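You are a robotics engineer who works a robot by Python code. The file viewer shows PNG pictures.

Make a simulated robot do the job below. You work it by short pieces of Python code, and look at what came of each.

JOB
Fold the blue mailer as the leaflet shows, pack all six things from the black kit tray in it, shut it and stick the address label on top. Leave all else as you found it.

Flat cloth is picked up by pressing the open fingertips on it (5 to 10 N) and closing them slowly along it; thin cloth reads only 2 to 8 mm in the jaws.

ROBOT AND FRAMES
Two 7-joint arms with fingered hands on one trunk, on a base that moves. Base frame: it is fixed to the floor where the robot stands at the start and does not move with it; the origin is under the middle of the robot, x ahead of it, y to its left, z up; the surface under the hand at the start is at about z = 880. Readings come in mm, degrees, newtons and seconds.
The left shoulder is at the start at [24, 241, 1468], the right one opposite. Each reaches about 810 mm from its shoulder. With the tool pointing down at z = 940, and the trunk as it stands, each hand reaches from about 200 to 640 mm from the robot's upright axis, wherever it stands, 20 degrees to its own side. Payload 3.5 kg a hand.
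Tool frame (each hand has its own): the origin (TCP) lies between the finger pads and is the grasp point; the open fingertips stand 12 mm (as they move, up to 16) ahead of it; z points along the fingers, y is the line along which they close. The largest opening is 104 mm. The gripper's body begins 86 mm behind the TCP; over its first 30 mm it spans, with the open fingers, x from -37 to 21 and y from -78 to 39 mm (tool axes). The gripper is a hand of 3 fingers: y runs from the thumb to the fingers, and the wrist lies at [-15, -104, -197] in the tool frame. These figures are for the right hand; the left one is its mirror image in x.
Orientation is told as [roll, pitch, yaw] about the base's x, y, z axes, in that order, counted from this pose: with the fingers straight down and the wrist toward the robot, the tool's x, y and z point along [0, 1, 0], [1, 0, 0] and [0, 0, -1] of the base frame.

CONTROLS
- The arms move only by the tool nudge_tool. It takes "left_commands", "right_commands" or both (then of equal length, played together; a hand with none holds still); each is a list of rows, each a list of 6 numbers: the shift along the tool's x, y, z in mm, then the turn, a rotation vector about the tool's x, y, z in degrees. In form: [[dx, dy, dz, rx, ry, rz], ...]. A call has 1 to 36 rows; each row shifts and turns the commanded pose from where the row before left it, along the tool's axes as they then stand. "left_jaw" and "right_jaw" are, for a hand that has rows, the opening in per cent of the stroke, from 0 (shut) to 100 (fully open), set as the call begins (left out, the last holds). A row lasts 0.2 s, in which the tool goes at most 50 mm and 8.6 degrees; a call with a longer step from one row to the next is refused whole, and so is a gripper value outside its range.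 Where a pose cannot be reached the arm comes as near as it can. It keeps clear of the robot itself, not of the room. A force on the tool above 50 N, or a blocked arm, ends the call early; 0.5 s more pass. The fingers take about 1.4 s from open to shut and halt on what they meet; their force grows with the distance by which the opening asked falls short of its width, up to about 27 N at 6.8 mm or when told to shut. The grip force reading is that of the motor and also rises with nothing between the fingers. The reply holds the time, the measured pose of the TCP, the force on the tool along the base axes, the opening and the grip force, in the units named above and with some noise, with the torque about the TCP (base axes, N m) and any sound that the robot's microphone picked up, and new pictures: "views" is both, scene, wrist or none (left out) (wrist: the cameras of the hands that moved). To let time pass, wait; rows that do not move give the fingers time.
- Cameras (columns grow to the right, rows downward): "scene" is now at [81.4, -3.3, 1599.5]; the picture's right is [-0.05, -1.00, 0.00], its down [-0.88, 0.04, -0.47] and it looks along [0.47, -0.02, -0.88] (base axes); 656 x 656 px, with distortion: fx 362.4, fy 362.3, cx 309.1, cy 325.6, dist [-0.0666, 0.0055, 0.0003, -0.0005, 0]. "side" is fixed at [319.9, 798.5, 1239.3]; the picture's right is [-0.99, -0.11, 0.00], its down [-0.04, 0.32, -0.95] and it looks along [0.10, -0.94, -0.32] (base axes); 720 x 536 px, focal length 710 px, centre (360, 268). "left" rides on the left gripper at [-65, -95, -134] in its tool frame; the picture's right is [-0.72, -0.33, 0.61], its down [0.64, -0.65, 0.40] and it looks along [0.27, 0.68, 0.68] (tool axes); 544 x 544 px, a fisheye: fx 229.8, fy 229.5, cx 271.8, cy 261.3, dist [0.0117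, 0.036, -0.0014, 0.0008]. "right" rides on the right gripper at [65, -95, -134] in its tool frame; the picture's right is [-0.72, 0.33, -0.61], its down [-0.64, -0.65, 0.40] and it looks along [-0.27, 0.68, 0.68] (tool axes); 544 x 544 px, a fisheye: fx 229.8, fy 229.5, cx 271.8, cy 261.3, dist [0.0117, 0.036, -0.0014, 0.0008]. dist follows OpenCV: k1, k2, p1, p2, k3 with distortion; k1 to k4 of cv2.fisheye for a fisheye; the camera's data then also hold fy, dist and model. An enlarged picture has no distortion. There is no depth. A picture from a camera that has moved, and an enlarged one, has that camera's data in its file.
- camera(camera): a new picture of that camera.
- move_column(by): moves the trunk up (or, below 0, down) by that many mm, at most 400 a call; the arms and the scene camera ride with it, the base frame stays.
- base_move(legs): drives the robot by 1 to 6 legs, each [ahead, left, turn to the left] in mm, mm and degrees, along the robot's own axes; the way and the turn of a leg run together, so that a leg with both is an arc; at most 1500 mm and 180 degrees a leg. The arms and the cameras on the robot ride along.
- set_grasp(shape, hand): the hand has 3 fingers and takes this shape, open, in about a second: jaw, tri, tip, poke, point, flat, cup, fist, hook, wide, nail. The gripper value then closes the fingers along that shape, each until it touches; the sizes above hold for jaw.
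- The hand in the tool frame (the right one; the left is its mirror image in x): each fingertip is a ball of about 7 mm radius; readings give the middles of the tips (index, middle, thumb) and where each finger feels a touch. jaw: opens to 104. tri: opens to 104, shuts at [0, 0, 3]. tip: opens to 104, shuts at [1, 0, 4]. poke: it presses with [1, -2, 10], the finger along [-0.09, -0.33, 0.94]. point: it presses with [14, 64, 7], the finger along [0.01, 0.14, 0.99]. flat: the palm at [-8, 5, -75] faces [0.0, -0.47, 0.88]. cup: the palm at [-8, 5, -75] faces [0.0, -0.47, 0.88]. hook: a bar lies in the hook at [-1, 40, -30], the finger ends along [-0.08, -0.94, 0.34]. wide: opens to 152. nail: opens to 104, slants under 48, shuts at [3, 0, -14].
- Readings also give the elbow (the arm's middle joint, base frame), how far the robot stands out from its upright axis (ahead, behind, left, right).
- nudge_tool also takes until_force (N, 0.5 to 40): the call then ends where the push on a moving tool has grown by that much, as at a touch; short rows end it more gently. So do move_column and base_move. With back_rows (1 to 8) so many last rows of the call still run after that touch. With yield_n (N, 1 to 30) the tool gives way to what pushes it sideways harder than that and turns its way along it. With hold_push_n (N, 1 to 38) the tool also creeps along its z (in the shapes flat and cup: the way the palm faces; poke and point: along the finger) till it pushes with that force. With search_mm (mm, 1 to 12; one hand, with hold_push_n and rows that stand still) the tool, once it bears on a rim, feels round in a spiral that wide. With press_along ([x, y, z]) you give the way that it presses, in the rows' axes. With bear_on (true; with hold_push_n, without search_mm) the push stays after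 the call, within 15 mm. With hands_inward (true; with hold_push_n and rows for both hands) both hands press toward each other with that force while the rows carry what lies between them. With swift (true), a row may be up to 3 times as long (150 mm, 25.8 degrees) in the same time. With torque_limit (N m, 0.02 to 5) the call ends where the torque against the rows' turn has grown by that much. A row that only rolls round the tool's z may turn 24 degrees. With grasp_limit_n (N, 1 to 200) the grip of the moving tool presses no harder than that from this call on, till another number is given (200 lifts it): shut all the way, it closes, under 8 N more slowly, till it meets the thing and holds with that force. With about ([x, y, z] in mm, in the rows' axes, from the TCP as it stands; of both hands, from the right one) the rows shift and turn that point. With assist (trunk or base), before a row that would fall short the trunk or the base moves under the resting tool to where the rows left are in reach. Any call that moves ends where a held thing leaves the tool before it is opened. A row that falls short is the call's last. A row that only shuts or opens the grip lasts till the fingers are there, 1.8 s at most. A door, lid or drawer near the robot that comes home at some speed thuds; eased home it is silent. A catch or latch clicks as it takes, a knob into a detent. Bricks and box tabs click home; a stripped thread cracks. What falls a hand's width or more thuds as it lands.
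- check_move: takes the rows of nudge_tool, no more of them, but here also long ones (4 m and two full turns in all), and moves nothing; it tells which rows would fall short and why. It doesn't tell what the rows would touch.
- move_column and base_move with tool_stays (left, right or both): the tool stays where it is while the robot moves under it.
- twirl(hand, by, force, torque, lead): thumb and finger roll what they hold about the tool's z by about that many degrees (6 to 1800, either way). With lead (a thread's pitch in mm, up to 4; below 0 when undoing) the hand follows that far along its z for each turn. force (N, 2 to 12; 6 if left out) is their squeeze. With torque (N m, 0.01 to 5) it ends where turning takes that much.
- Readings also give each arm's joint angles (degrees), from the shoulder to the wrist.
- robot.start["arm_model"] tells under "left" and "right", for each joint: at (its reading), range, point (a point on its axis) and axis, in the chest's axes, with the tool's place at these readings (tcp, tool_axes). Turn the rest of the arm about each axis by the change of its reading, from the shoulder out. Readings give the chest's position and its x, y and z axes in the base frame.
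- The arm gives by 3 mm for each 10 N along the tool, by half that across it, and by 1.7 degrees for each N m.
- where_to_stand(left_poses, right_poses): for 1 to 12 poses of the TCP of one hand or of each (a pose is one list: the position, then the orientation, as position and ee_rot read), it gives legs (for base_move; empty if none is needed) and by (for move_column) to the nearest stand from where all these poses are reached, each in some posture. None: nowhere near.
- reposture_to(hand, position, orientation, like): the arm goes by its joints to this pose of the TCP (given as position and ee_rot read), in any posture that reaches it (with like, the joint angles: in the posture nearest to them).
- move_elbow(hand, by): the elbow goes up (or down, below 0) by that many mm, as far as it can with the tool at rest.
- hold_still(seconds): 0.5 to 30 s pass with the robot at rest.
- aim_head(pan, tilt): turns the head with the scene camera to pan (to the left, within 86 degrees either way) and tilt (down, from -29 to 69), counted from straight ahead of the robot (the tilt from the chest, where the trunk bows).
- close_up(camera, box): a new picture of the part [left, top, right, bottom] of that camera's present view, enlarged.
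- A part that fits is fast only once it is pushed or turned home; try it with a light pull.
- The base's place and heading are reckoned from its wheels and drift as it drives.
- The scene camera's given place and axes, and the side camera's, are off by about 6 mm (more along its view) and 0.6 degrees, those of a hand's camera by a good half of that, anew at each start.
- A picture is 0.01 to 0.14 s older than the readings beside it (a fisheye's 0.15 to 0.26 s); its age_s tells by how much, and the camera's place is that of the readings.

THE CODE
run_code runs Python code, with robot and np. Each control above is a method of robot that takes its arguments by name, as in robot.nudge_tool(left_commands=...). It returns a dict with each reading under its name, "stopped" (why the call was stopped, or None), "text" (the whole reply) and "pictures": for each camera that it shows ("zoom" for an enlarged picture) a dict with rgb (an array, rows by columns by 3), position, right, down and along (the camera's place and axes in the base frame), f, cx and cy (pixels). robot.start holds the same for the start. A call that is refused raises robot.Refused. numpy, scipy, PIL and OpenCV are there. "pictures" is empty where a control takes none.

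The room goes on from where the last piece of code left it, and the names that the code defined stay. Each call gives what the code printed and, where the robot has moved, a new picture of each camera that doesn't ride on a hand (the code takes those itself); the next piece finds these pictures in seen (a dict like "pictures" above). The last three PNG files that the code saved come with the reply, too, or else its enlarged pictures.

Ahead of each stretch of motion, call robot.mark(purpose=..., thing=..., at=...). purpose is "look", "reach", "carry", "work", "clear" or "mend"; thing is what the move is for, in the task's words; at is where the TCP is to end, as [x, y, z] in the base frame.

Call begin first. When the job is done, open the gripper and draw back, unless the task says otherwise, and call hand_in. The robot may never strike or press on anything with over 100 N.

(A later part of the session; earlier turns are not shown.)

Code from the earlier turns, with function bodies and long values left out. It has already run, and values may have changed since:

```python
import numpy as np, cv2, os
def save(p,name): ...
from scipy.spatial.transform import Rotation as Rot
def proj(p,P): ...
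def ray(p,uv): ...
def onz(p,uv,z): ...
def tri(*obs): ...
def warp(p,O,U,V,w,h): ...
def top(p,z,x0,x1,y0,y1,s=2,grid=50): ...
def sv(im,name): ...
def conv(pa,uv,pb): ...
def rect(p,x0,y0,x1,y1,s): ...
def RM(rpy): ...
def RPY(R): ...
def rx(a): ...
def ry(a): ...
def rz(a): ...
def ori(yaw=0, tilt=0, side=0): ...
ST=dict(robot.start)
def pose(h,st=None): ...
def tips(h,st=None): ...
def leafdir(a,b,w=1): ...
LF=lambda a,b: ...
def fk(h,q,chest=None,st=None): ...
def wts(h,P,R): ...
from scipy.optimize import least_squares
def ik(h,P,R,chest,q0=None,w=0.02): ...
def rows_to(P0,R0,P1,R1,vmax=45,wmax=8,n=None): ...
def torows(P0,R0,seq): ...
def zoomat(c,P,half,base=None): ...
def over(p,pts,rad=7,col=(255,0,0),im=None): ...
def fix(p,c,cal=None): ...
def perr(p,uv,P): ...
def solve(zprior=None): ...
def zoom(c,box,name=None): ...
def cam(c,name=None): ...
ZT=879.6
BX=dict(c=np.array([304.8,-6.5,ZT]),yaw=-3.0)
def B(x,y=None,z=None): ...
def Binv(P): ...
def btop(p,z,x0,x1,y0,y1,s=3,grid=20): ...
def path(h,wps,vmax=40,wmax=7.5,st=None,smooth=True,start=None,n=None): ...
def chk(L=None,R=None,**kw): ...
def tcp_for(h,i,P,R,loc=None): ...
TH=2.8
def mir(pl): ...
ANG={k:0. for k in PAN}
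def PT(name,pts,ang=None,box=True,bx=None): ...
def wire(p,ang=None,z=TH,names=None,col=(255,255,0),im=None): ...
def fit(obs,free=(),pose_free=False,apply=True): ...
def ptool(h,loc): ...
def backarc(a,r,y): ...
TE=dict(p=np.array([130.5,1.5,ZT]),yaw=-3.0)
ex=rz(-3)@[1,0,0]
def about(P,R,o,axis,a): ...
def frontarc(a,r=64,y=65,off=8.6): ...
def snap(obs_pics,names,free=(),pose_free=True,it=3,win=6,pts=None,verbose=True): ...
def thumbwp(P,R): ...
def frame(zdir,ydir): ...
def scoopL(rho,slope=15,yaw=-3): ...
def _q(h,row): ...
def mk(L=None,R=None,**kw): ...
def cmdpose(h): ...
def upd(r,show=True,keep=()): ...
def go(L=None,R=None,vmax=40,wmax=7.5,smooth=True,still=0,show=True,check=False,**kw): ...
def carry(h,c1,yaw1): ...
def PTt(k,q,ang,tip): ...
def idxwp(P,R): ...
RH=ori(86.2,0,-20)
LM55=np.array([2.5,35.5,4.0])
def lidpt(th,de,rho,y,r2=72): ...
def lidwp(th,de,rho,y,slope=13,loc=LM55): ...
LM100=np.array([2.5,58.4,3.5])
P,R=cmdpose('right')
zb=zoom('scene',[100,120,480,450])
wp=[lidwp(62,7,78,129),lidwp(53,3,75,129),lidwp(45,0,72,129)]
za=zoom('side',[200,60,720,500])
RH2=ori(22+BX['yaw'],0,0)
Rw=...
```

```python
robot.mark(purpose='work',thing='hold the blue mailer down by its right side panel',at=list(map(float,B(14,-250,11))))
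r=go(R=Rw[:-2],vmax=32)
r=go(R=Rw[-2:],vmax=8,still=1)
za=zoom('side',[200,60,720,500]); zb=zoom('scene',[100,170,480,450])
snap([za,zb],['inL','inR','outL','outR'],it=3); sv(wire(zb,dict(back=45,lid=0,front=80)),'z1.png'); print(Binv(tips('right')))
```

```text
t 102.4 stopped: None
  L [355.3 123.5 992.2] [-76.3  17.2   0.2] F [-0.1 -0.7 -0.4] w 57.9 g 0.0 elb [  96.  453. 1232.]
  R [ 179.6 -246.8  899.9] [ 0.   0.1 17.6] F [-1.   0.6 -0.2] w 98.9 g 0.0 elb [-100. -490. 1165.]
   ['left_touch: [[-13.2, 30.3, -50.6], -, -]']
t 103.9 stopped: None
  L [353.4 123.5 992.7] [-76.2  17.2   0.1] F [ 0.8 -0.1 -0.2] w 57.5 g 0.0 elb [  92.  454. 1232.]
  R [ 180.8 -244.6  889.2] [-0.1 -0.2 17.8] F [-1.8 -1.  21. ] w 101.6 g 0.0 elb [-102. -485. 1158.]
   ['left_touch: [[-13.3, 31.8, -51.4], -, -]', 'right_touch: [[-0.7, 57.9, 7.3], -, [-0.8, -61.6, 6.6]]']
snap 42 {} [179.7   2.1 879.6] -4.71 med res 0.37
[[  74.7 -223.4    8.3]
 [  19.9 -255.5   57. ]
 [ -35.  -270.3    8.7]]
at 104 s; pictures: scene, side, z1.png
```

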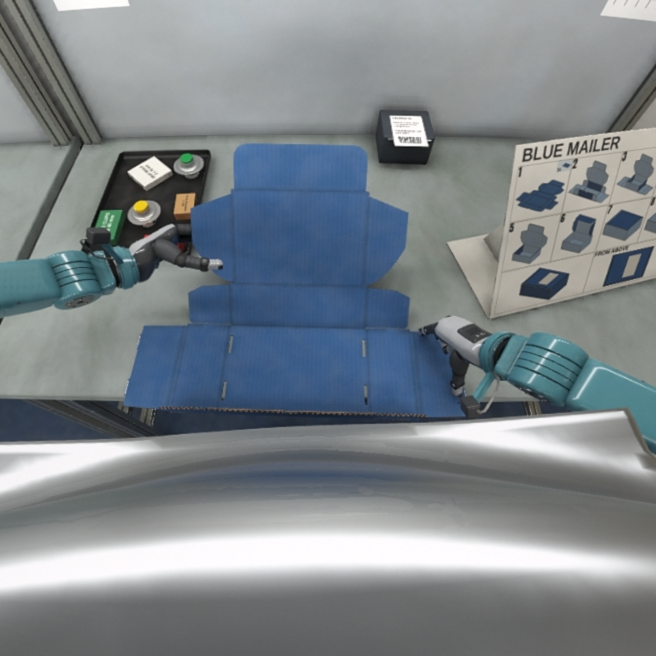

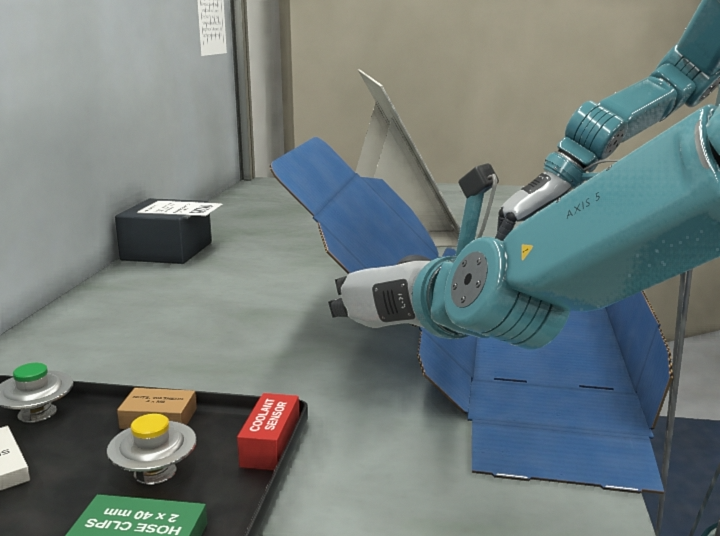

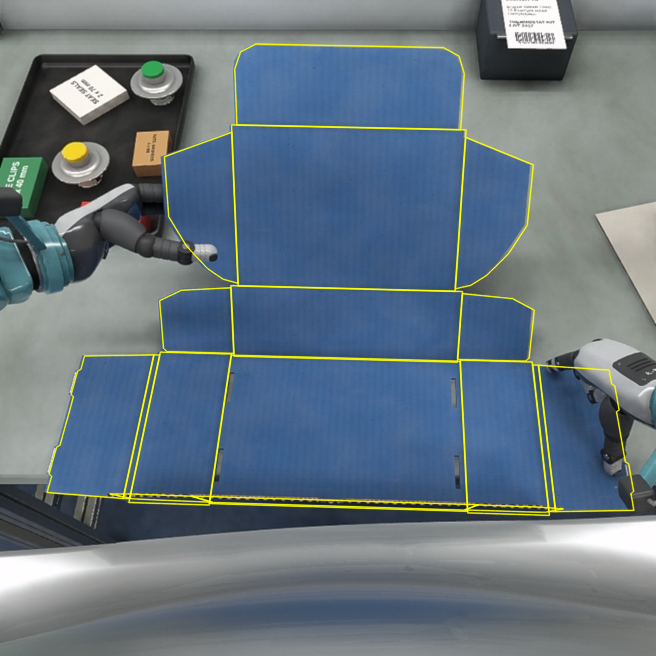

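```python
robot.mark(purpose='work',thing='make room for the blue mailer lid to swing over',at=list(map(float,pose('left')[0])))
r=upd(robot.base_move(legs=[[-80,0,0]],tool_stays='both')); print(r['robot x, y, heading'])
zb=zoom('scene',[120,140,470,420])
snap([zb],['inL','inR','outL','outR'],it=3)
wp=[lidwp(t,d,np.interp(t,[45,70,105],[72,80,93]),129) for t,d in ((52,3),(60,6),(70,9),(80,9),(90,9),(98,9),(105,9))]
robot.mark(purpose='work',thing='fold up the blue mailer back wall',at=list(map(float,wp[-1][0])))
r=go(wp,vmax=20,still=2,check=True); print(Binv(tips('left')))
za=zoom('side',[300,20,720,500]); zb=zoom('scene',[120,140,470,420]); sv(wire(za,dict(back=105,lid=9,front=80)),'z1.png'); sv(wire(zb,dict(back=105,lid=9,front=80)),'z2.png')
```

```text
t 106.9 stopped: None
  L [354.6 121.8 992.8] [-76.2  17.7   0.1] F [0.2 0.1 0.8] w 57.6 g 0.1 elb [  64.  392. 1236.]
  R [ 180.1 -247.2  889.6] [-0.1  0.4 17.8] F [-2.3 -1.4 21. ] w 87.8 g 0.0 elb [-127. -466. 1141.]
[-210.8, -0.4, 0.0]
snap 25 {} [179.3   1.4 879.6] -4.71 med res 0.39
t 111.2 stopped: None
  L [ 197.1  132.7 1026.8] [-77.1  -2.8  -5.2] F [1.1 0.6 0.1] w 57.6 g 0.1 elb [ -57.  493. 1218.]
  R [ 181.9 -246.4  892.6] [-0.2 -0.3 17.9] F [-1.1 -0.2  7.1] w 96.2 g 0.0 elb [-127. -468. 1140.]
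   ['left_touch: [[-11.0, 31.9, 5.7], -, -]', 'right_touch: [[-0.2, 48.2, 8.7], -, [0.4, -58.5, 8.8]]']
[[ 42.2 126.3 154.4]
 [ 43.2 130.5 136.2]
 [-29.8 129.8 144.1]]
at 112 s; pictures: scene, side, z1.png, z2.png
```

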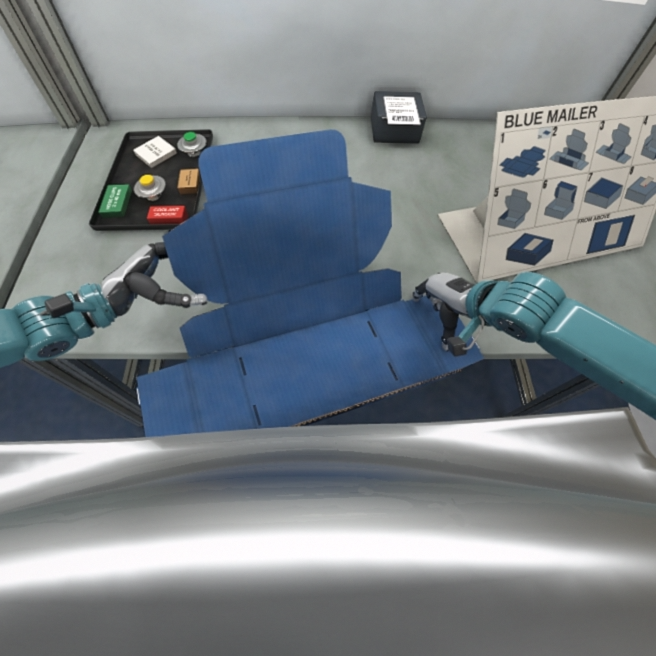

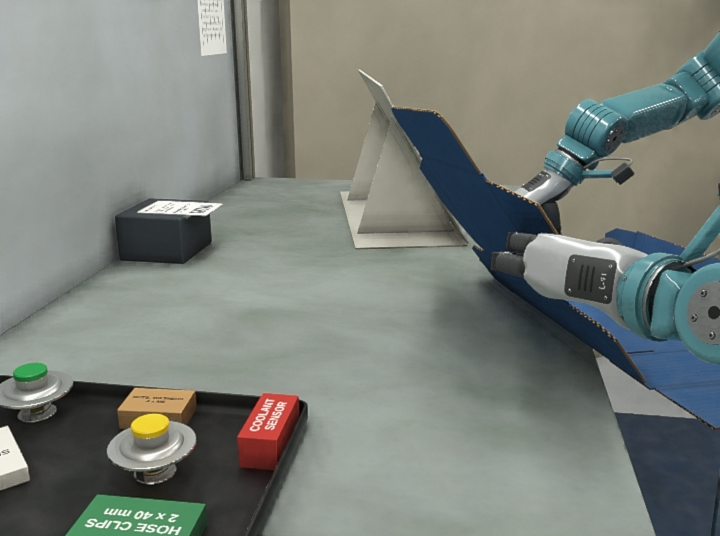

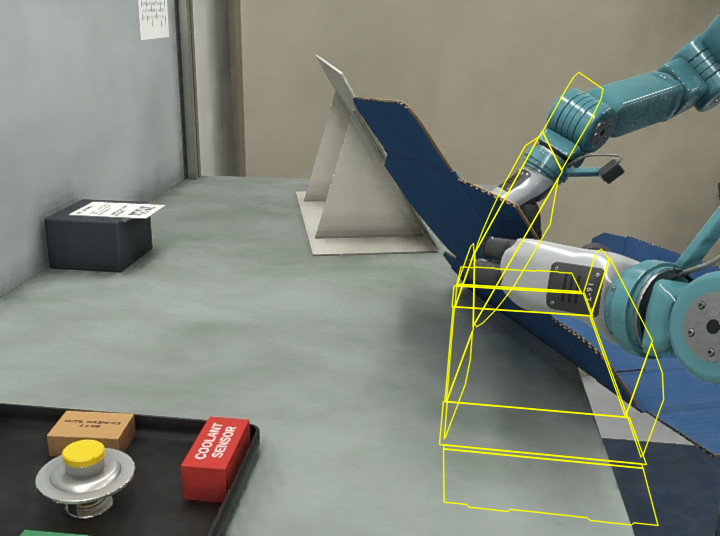

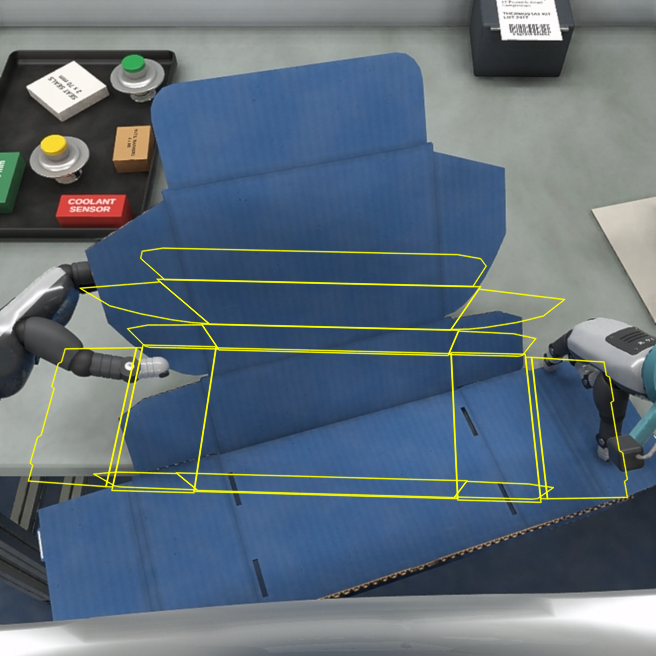

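```python
sc=cam('scene'); sd=cam('side')
zc=zoom('scene',[380,250,500,370],'z1.png'); zl=cam('left','z2.png'); zr=cam('right','z3.png')
def PT6(k,q,ang,x):
    P=PT(k,q,ang,box=False); return np.array(x[:3])+P@Rot.from_euler('xyz',x[3:6],degrees=True).as_matrix().T
ob=[(zb,(39,510),'inL',(75.4,285.3,TH)),(zb,(236,489),'floor',(43,118.5,TH)),(zb,(260,578),'floor',(-43,118.5,TH)),(zb,(469,421),'floor',(43,-118.5,TH)),(zb,(508,499),'floor',(-43,-118.5,TH)),
(zb,(504,168),'wingR',(287.3,-182.6,TH)),(zb,(432,143),'lid',(318.3,-114.3,TH)),(zb,(162,190),'lid',(318.3,114.3,TH)),(zb,(87,248),'wingL',(287.3,182.6,TH)),(zb,(522,316),'ebR',(141.2,-199,TH)),
(za,(640,413),'ebL',(84.5,197,TH/2)),(za,(386,157),'lid',(318.3,114.3,TH/2)),(za,(457,180),'wingL',(287.3,182.6,TH/2))]
def f(x): return np.concatenate([perr(p,uv,PT6(k,q,dict(back=x[6],lid=x[7],wingL=x[8]),x)) for p,uv,k,q in ob])
s=least_squares(f,[100,0,880,0,0,13,60,5,0],loss='soft_l1'); X6=s.x; print(s.x,np.linalg.norm(s.fun.reshape(-1,3),axis=1))
print(tips('right'),tips('left'),ST['right_fingertips'],ST['right_moment'])
```

```text
[ 90.2 -36.5 896.1   4.8   0.4  16.4  51.5   3.8 -11.5] [ 0.5  0.8  0.5  1.   0.4  0.9  0.4  0.6  3.2  0.9  6.2 57.6 43.9]
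[[ 228.1 -231.7  887.6]
 [ 179.6 -255.9  940. ]
 [ 125.1 -264.5  890.2]] [[ 231.7  123.8 1034. ]
 [ 233.1  127.9 1015.8]
 [ 160.2  133.3 1023.7]] [[-0.2, 48.5, 5.3], [-8.5, -4.9, -47.4], [0.2, -59.6, 2.1]] [0.05, -0.24, 0.01]
at 115 s; pictures: z1.png, z2.png, z3.png
```

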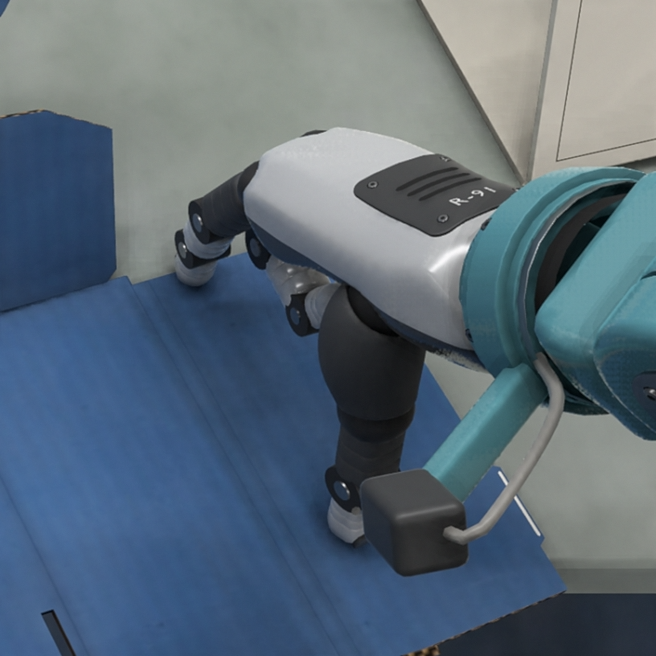

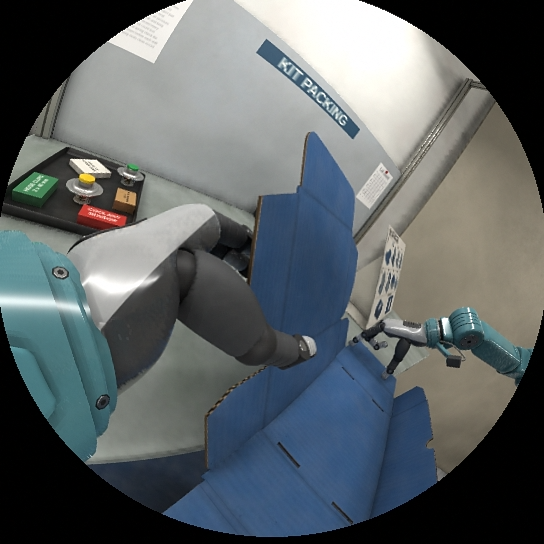

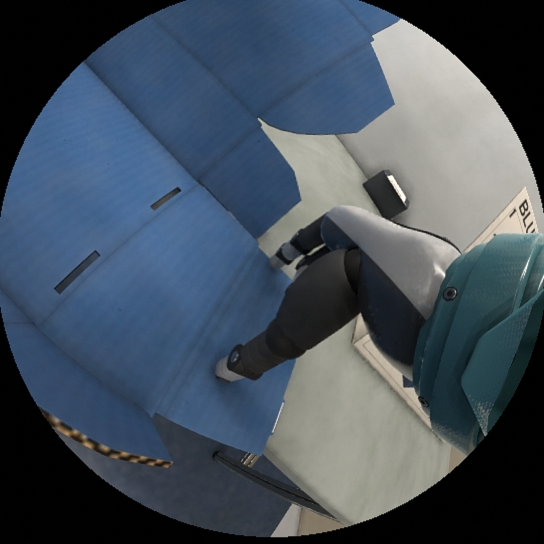

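```python
ob2=ob[:11]+[(zl,(262,196),'wingL',(287.3,182.6,TH)),(zl,(303,191),'lid',(318.3,114.3,TH)),(zl,(205,415),'ebL',(141.2,199,TH)),(zr,(394,104),'wingR',(287.3,-182.6,TH)),(zr,(358,133),'wingR',(229,-182.6,TH)),(zr,(166,199),'floor',(43,-118.5,TH)),(zr,(78,272),'floor',(-43,-118.5,TH))]
def f(x): return np.concatenate([perr(p,uv,PT6(k,q,dict(back=x[6],lid=x[7],wingL=x[8]),x)) for p,uv,k,q in ob2])
s=least_squares(f,X6,loss='soft_l1'); X6=s.x; print(s.x,np.linalg.norm(s.fun.reshape(-1,3),axis=1))
a6=dict(back=X6[6],lid=X6[7],wingL=X6[8])
O=PT6('lid',(159.3,0,1.4),a6,X6); U=PT6('lid',(160.3,0,1.4),a6,X6)-O; V=PT6('lid',(159.3,1,1.4),a6,X6)-O; N=np.cross(U,V)
print('tips in lid frame',(tips('left')-O)@np.c_[U,V,N]); print(np.round(np.c_[U,V,N],2).tolist(),cmdpose('left')[0],cmdpose('right')[0])
```

```text
[ 91.1 -36.3 894.8   4.8   0.1  16.7  52.7   3.5   8.4] [0.6 0.8 0.9 0.1 1.5 0.5 0.4 1.2 3.3 1.  5.4 1.4 4.  1.  2.  0.4 0.3 0.9]
tips in lid frame [[ 83.8 124.3  -6.2]
 [ 69.9 126.4 -18.6]
 [ 36.5 153.   41.2]]
[[0.56, -0.29, -0.78], [0.09, 0.95, -0.28], [0.83, 0.08, 0.56]] [ 196.9  133.2 1028.3] [ 180.4 -246.4  888.6]
at 117 s; pictures: scene, side
```

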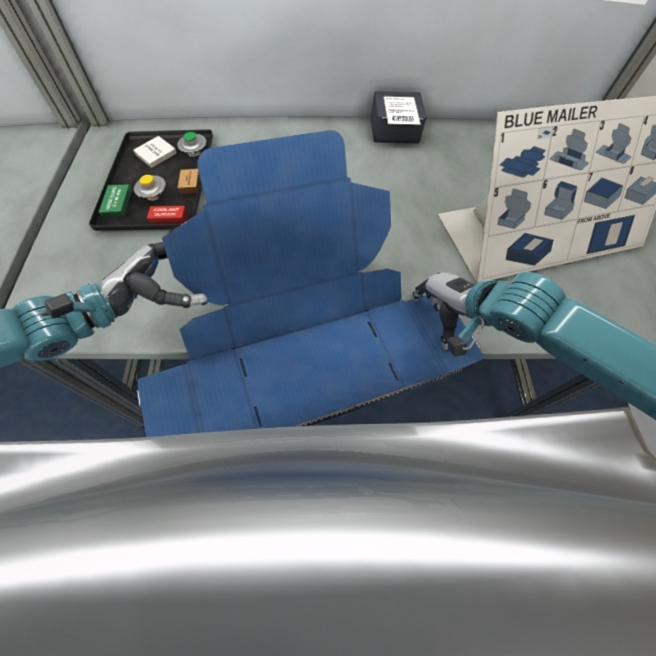

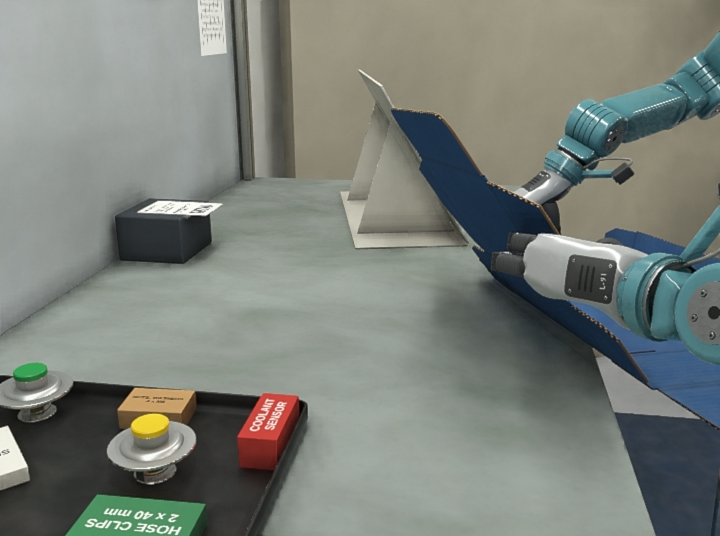

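```python
Pp=O+76*U+127*V
Rp=scoopL(68,6,15)
w1=(Pp-Rp@[2.5,0,4],Rp)
piv=np.array([228,-232,ZT])
sw=[about(*w1,piv,[0,0,1],a) for a in (-7,-14,-21)]
sw[1]=(sw[1][0]+[0,0,-6],sw[1][1]); sw[2]=(sw[2][0]+[0,0,-24],sw[2][1])
chk([w1]+sw); print(w1[0],sw[-1][0])
robot.mark(purpose='mend',thing='pinch the blue mailer lid wing',at=list(map(float,w1[0])))
r=go([w1],vmax=10,wmax=7,still=4,left_jaw=0,grasp_limit_n=7.5,check=True)
```

```text
10 rows; every row is in reach
left fingertips at the last pose, as now bent (base frame): [[386.0, 99.0, 1001.0], [380.0, 101.0, 986.0], [316.0, 105.0, 1023.0]]
[ 221.7  127.7 1034. ] [ 351.  106. 1010.]
t 121.8 stopped: None
  L [ 219.7  127.1 1033.7] [-83.4  21.8  17.5] F [0.  2.  0.1] w 28.8 g 0.1 elb [ -76.  492. 1197.]
  R [ 182.4 -246.4  892.4] [-0.2 -0.3 17.9] F [-0.1  0.1  6.2] w 90.4 g 0.1 elb [-127. -468. 1140.]
   ['left_touch: [-, [9.0, 19.1, 5.3], -]', 'right_touch: [[-0.5, 48.1, 8.6], -, [0.0, -60.4, 9.2]]']
at 122 s; pictures: scene, side
```

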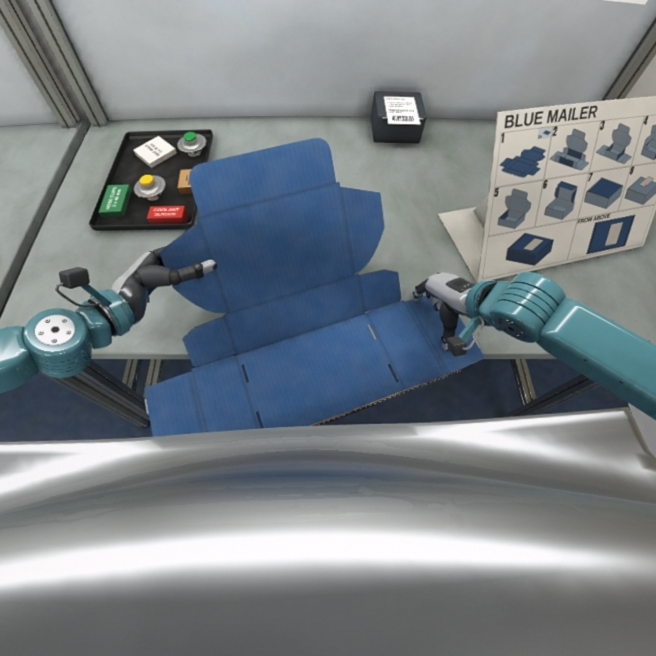

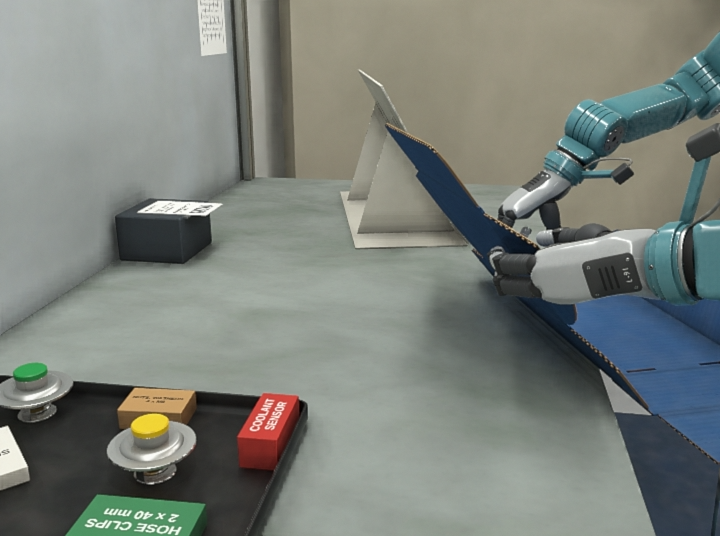

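```python
r=upd(robot.nudge_tool(left_commands=[[0.]*6]*2,left_jaw=0,grasp_limit_n=12),keep=('left','right')); print(r.get('left_touch'),r['left_fingertips'])
zb=zoom('scene',[120,130,470,440],'z1.png'); zl=cam('left','z2.png'); zr=cam('right'); za=zoom('side',[370,100,720,480],'z3.png')
```

```text
t 125.0 stopped: stopped in row 2 (left hand): the held thing left the tool; the commanded pose is now the measured one
  L [ 219.8  126.9 1033.5] [-83.4  21.8  17.5] F [-0.4  0.2 -0.6] w 12.4 g 7.9 elb [ -76.  492. 1197.]
  R [ 182.1 -246.6  893.3] [-0.1 -0.8 18. ] F [0.  0.5 2. ] w 90.9 g 0.2 elb [-127. -468. 1140.]
[[-7.1, 17.4, 2.8], [9.7, 12.0, 4.0], [1.1, 10.8, 0.3]] [[-6.1, 23.1, 3.6], [10.9, 17.1, 3.1], [-1.6, 5.0, -0.8]]
at 126 s; pictures: scene, side, z1.png, z2.png, z3.png
```

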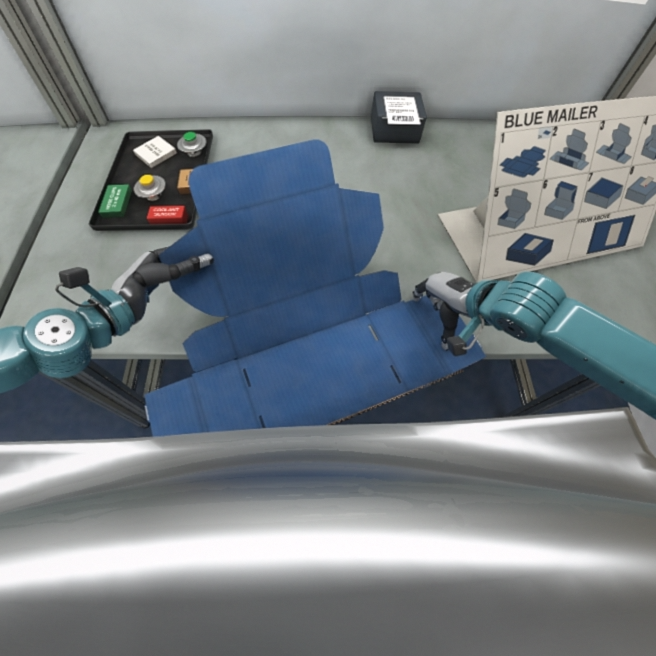

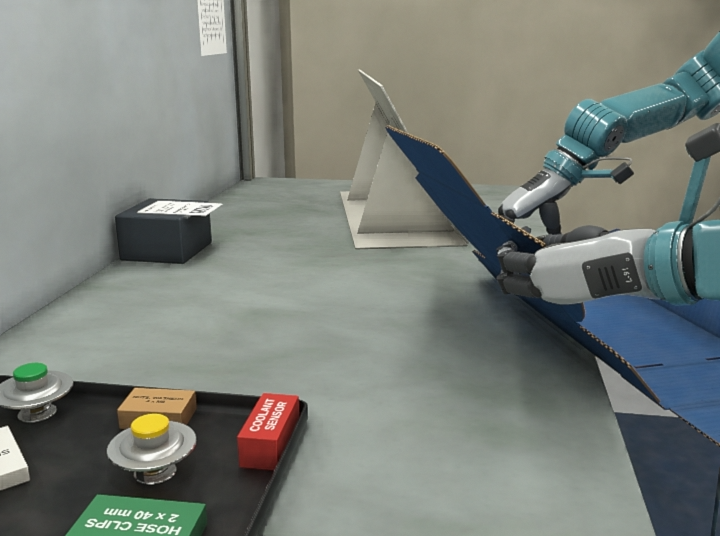

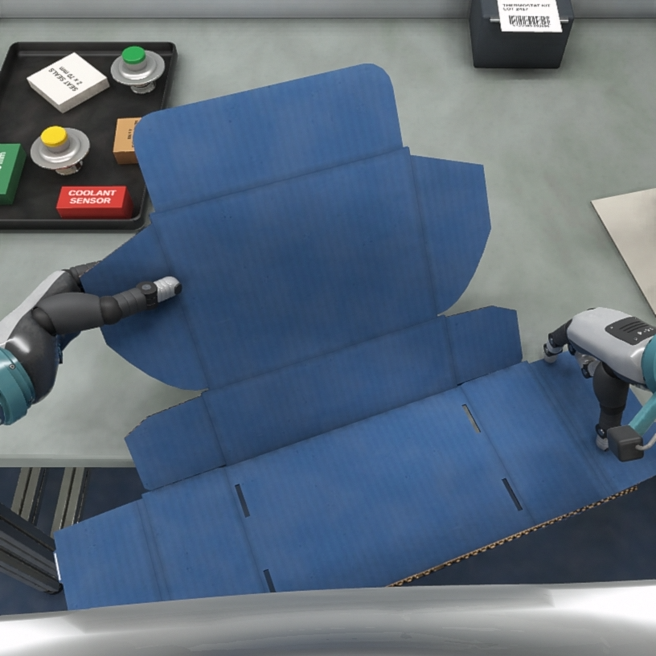

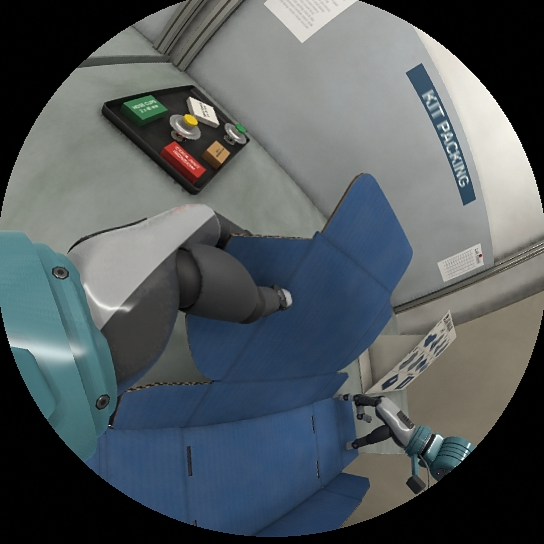

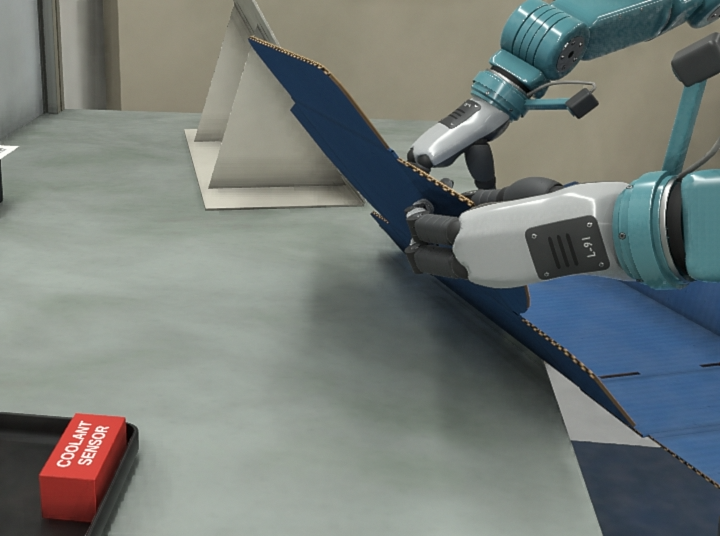

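```python
ob=[(zb,(56,531),'inL',(75.4,285.3,TH)),(zb,(242,500),'floor',(43,118.5,TH)),(zb,(472,418),'floor',(43,-118.5,TH)),(zb,(512,494),'floor',(-43,-118.5,TH)),
(zb,(484,166),'wingR',(287.3,-182.6,TH)),(zb,(409,147),'lid',(318.3,-114.3,TH)),(zb,(150,214),'lid',(318.3,114.3,TH)),(zb,(517,310),'ebR',(141.2,-199,TH)),(zb,(125,439),'ebL',(141.2,199,TH)),
(zl,(190,460),'floor',(43,118.5,TH)),(zl,(314,233),'lid',(318.3,114.3,TH)),(zl,(119,397),'ebL',(141.2,199,TH)),(za,(640,433),'ebL',(86,198,TH/2))]
def f(x): return np.concatenate([perr(p,uv,PT6(k,q,dict(back=x[6],lid=x[7],wingL=x[8]),x)) for p,uv,k,q in ob]+[[x[8]*.01]])
s=least_squares(f,X6,loss='soft_l1'); X6=s.x; print(s.x,np.linalg.norm(s.fun[:-1].reshape(-1,3),axis=1))
a6=dict(back=X6[6],lid=X6[7],wingL=X6[8])
O=PT6('lid',(159.3,0,1.4),a6,X6); U=PT6('lid',(160.3,0,1.4),a6,X6)-O; V=PT6('lid',(159.3,1,1.4),a6,X6)-O; N=np.cross(U,V)
print('tips in lid frame',(tips('left')-O)@np.c_[U,V,N])
for k,q in [('inL',(75,285,0)),('floor',(81,125,0)),('floor',(81,-125,0)),('floor',(-81,125,0)),('floor',(-81,-125,0))]: print(k,q,PT6(k,q,a6,X6))
```

```text
[ 82.  -41.3 885.7   1.3   1.9  18.6  53.5  -2.4   0. ] [1.8 0.4 0.8 0.8 1.7 1.2 0.9 1.9 0.8 0.6 0.9 5.1 3.3]
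tips in lid frame [[113.  114.3  -5.1]
 [ 95.1 116.7  -5. ]
 [103.3 119.6  10.5]]
inL (75, 285, 0) [ 62.6 252.8 889.8]
floor (81, 125, 0) [119.  103.  885.9]
floor (81, -125, 0) [ 198.4 -134.   880.1]
floor (-81, 125, 0) [-34.5  51.5 891.3]
floor (-81, -125, 0) [  44.9 -185.5  885.5]
at 126 s; pictures: none, as the robot has not moved
```

```python
w0=cmdpose('left'); piv=np.array([215,-240,ZT])
sw=[]
for a,dz in ((-1.5,12),(-7,14),(-14,12),(-20,5),(-23.5,-4)):
    P,R=about(*w0,piv,[0,0,1],a); sw.append((P+[0,0,dz],R))
P,R=cmdpose('right')
robot.mark(purpose='mend',thing='swing the blue mailer back onto the table',at=list(map(float,sw[-1][0])))
r=go(sw,[(P+[0,0,-1.2],R)],vmax=14,wmax=4,still=1,left_jaw=0,grasp_limit_n=20,check=True); print(r['left_fingertips'])
zb=zoom('scene',[120,110,470,420],'z1.png'); za=zoom('side',[300,100,720,500],'z2.png')
```

```text
t 132.2 stopped: None
  L [ 367.5   94.5 1030.1] [-83.5  21.6  -5.8] F [ 2.   2.4 -0.3] w 4.4 g 19.9 elb [  36.  367. 1158.]
  R [ 182.5 -246.9  891.5] [-0.3 -0.6 17.8] F [ 0.8 -1.8  3.4] w 89.4 g 0.0 elb [-128. -468. 1140.]
   ['left_touch: [[-7.3, 17.7, 3.5], [9.7, 10.7, 4.3], [-0.4, 12.1, 0.4]]', 'right_touch: [[0.9, 47.8, 9.9], -, [0.2, -58.4, 8.5]]']
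[[-5.2, 20.9, 2.7], [11.6, 15.2, 3.9], [-1.4, 7.6, 0.6]]
at 133 s; pictures: scene, side, z1.png, z2.png
```

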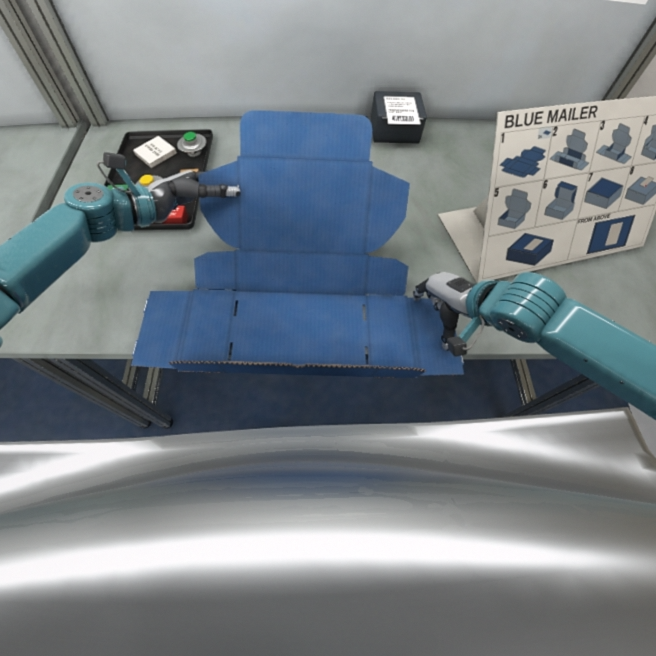

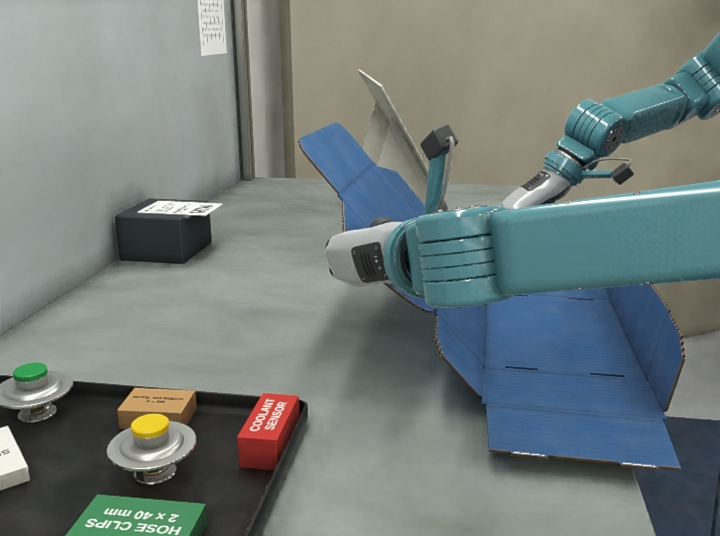

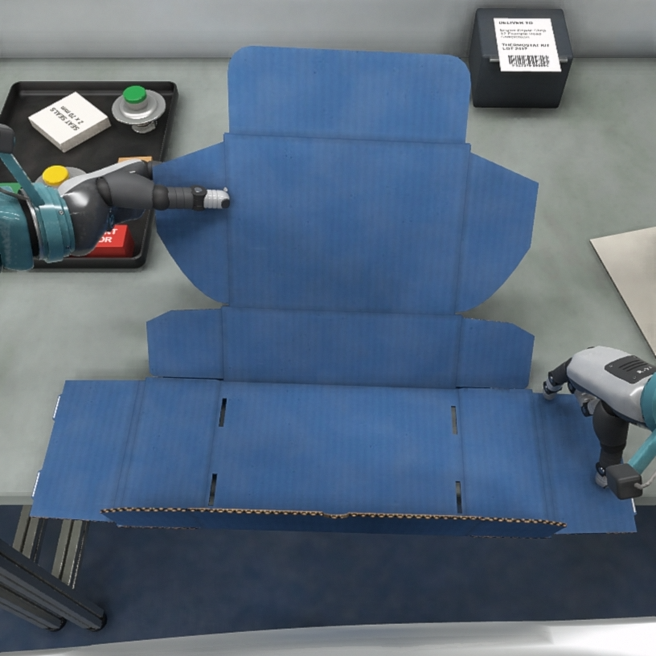

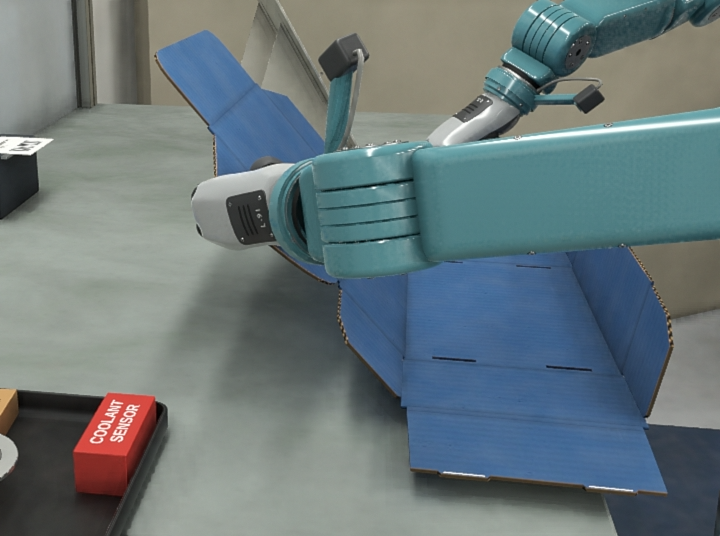

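```python
ob=[(zb,(65,380),'inL',(75.4,285.3,TH)),(zb,(31,517),'inL',(-75.4,285.3,TH)),(zb,(223,412),'floor',(43,118.5,TH)),(zb,(454,420),'floor',(43,-118.5,TH)),(zb,(636,531),'inR',(-75.4,-285.3,TH)),
(zb,(538,183),'wingR',(287.3,-182.6,TH)),(zb,(471,144),'lid',(318.3,-114.3,TH)),(zb,(224,132),'lid',(318.3,114.3,TH)),(zb,(534,337),'ebR',(141.2,-199,TH)),(zb,(146,321),'ebL',(141.2,199,TH)),
(za,(411,468),'inL',(75.4,285.3,TH)),(za,(666,491),'inL',(-75.4,285.3,TH)),(za,(454,358),'floor',(43,118.5,TH)),(za,(209,125),'lid',(318.3,114.3,TH)),(za,(347,341),'ebL',(141.2,199,TH/2))]
s=least_squares(f,[170,-10,885,1,0,-4,52,0,0],loss='soft_l1'); X6=s.x; print(s.x,np.linalg.norm(s.fun[:-1].reshape(-1,3),axis=1))
a6=dict(back=X6[6],lid=X6[7])
BX.update(c=np.r_[X6[:2],ZT],yaw=X6[5]); print(Binv(tips('right')),Binv(TE['p']))
O=PT6('lid',(159.3,0,1.4),a6,X6); U=PT6('lid',(160.3,0,1.4),a6,X6)-O; V=PT6('lid',(159.3,1,1.4),a6,X6)-O; N=np.cross(U,V)
print('tips in lid frame',(tips('left')-O)@np.c_[U,V,N])
```

```text
[170.   -7.3 884.6   2.3  -0.1  -3.8  47.2   1.4   0. ] [0.6 1.3 0.6 0.8 2.2 0.8 0.5 0.5 1.8 0.4 1.1 1.  0.9 0.9 1. ]
[[  72.9 -219.4    7.3]
 [  26.6 -247.9   59.3]
 [ -25.9 -260.1   10.2]] [-40.    6.1   0. ]
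tips in lid frame [[110.2 116.4  -6. ]
 [ 92.5 117.   -6.3]
 [102.4 119.5   5.2]]
at 133 s; pictures: none, as the robot has not moved
```

```python
PL,RL=cmdpose('left'); P,R=cmdpose('right')
robot.mark(purpose='mend',thing='hold the blue mailer down by its right side panel',at=list(map(float,P-ex*20)))
r=go([(PL+[-1,0,-10],RL)],[(P+[0,0,14],R),(P-ex*20+[0,-2,13],R),(P-ex*20+[0,-2,0],R)],vmax=11)
r=upd(robot.nudge_tool(right_commands=[[0.,0,3,0,0,0]]*2+[[0.]*6]*3,hold_push_n=28,bear_on=True),keep=('left',)); print(r.get('right_touch'),r['right_fingertips'])
zb=zoom('scene',[120,110,470,420]); za=zoom('side',[300,100,720,500])
ANG.update(back=46,lid=0,front=80)
snap([za,zb],['inL','inR','outL','outR','wingR','tuck','ebR','ebL'],free=['back','lid'],it=3); sv(wire(zb),'z1.png'); print(Binv(tips('right')),Binv(tips('left')))
```

```text
t 134.6 stopped: None
  L [ 366.2   93.7 1020.7] [-83.5  21.7  -5.7] F [ 0.4  0.2 -0.1] w 4.3 g 19.9 elb [  36.  361. 1156.]
  R [ 162.5 -247.   891.5] [-0.2 -0.5 17.9] F [ 0.2 -0.1  2.4] w 94.9 g 0.1 elb [-140. -475. 1146.]
   ['left_touch: [[-6.5, 17.3, 4.6], [8.1, 11.4, 4.3], [-0.4, 11.7, 1.1]]', 'right_touch: [[0.5, 54.3, 9.2], -, [0.5, -60.2, 8.0]]']
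t 136.2 stopped: None
  L [ 366.5   95.  1019.7] [-83.4  21.5  -5.9] F [ 0.2 -0.3 -0.7] w 4.3 g 19.8 elb [  33.  360. 1152.]
  R [ 164.3 -246.1  887.5] [-0.2 -0.4 18.1] F [-0.7 -0.6 29.9] w 96.3 g 0.0 elb [-139. -472. 1145.]
[[0.6, 58.9, 5.9], None, [-0.5, -62.4, 5.1]] [[0.0, 59.0, 1.8], [-8.5, -4.9, -47.4], [-0.9, -63.0, -0.3]]
snap 138 {'back': 46.9, 'lid': 1.7} [164.3  -7.2 879.6] -5.31 med res 0.3
[[  76.3 -214.4    6.5]
 [  20.6 -247.6   55.3]
 [ -35.4 -263.7    7.8]] [[213.1 117.  137. ]
 [202.3 117.1 125.4]
 [198.5 119.9 138.9]]
at 137 s; pictures: scene, side, z1.png
```

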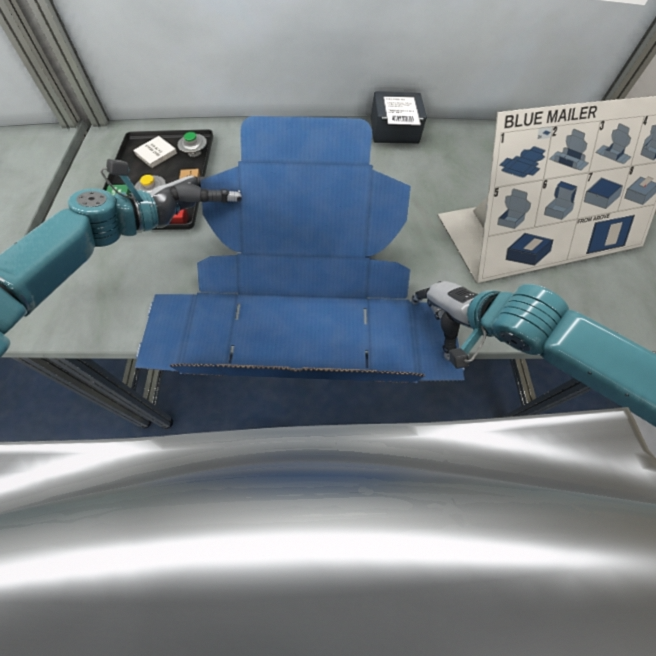

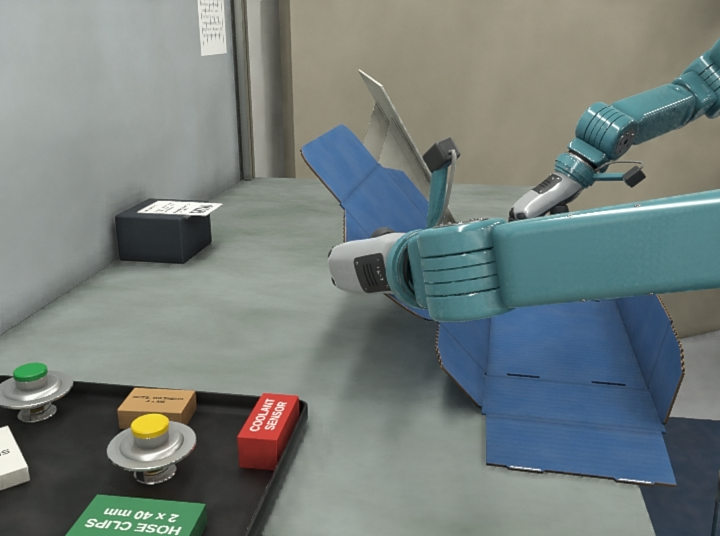

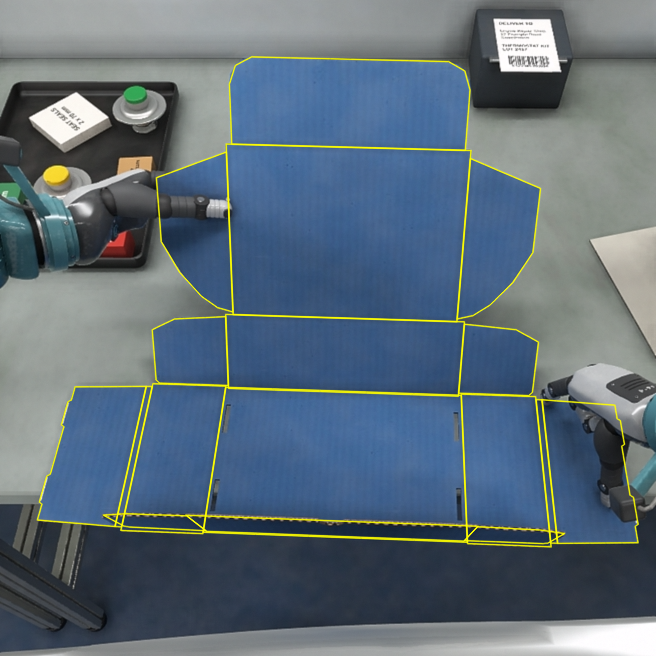

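```python
PL,RL=cmdpose('left'); P,R=pose('right'); R=ori(18,0,0)
robot.mark(purpose='mend',thing='pull the blue mailer further onto the table',at=list(map(float,PL+[34,20,2])))
r=go(R=[(P+[0,0,17],R)],vmax=14,show=False)
r=go([(PL+[8,5,3],RL),(PL+[34,20,2],RL)],[(P+[14,18,15],R)],vmax=9,still=1)
zb=zoom('scene',[120,110,470,420]); za=zoom('side',[300,100,720,500])
BX['c']=BX['c']+[30,18,0]; sv(wire(zb),'z1.png')
```

```text
t 140.7 stopped: None
  L [ 400.8  114.5 1020.7] [-83.4  21.6  -5.9] F [ 0.4  0.3 -1.1] w 4.3 g 20.5 elb [  70.  315. 1179.]
  R [ 179.  -228.7  903.8] [-0.2 -0.2 18.2] F [-0.3 -0.2  0.3] w 96.6 g 0.0 elb [-122. -462. 1134.]
   ['left_touch: [[-7.3, 17.3, 3.6], [10.5, 11.1, 2.8], [-0.1, 12.5, 1.8]]']
at 141 s; pictures: scene, side, z1.png
```

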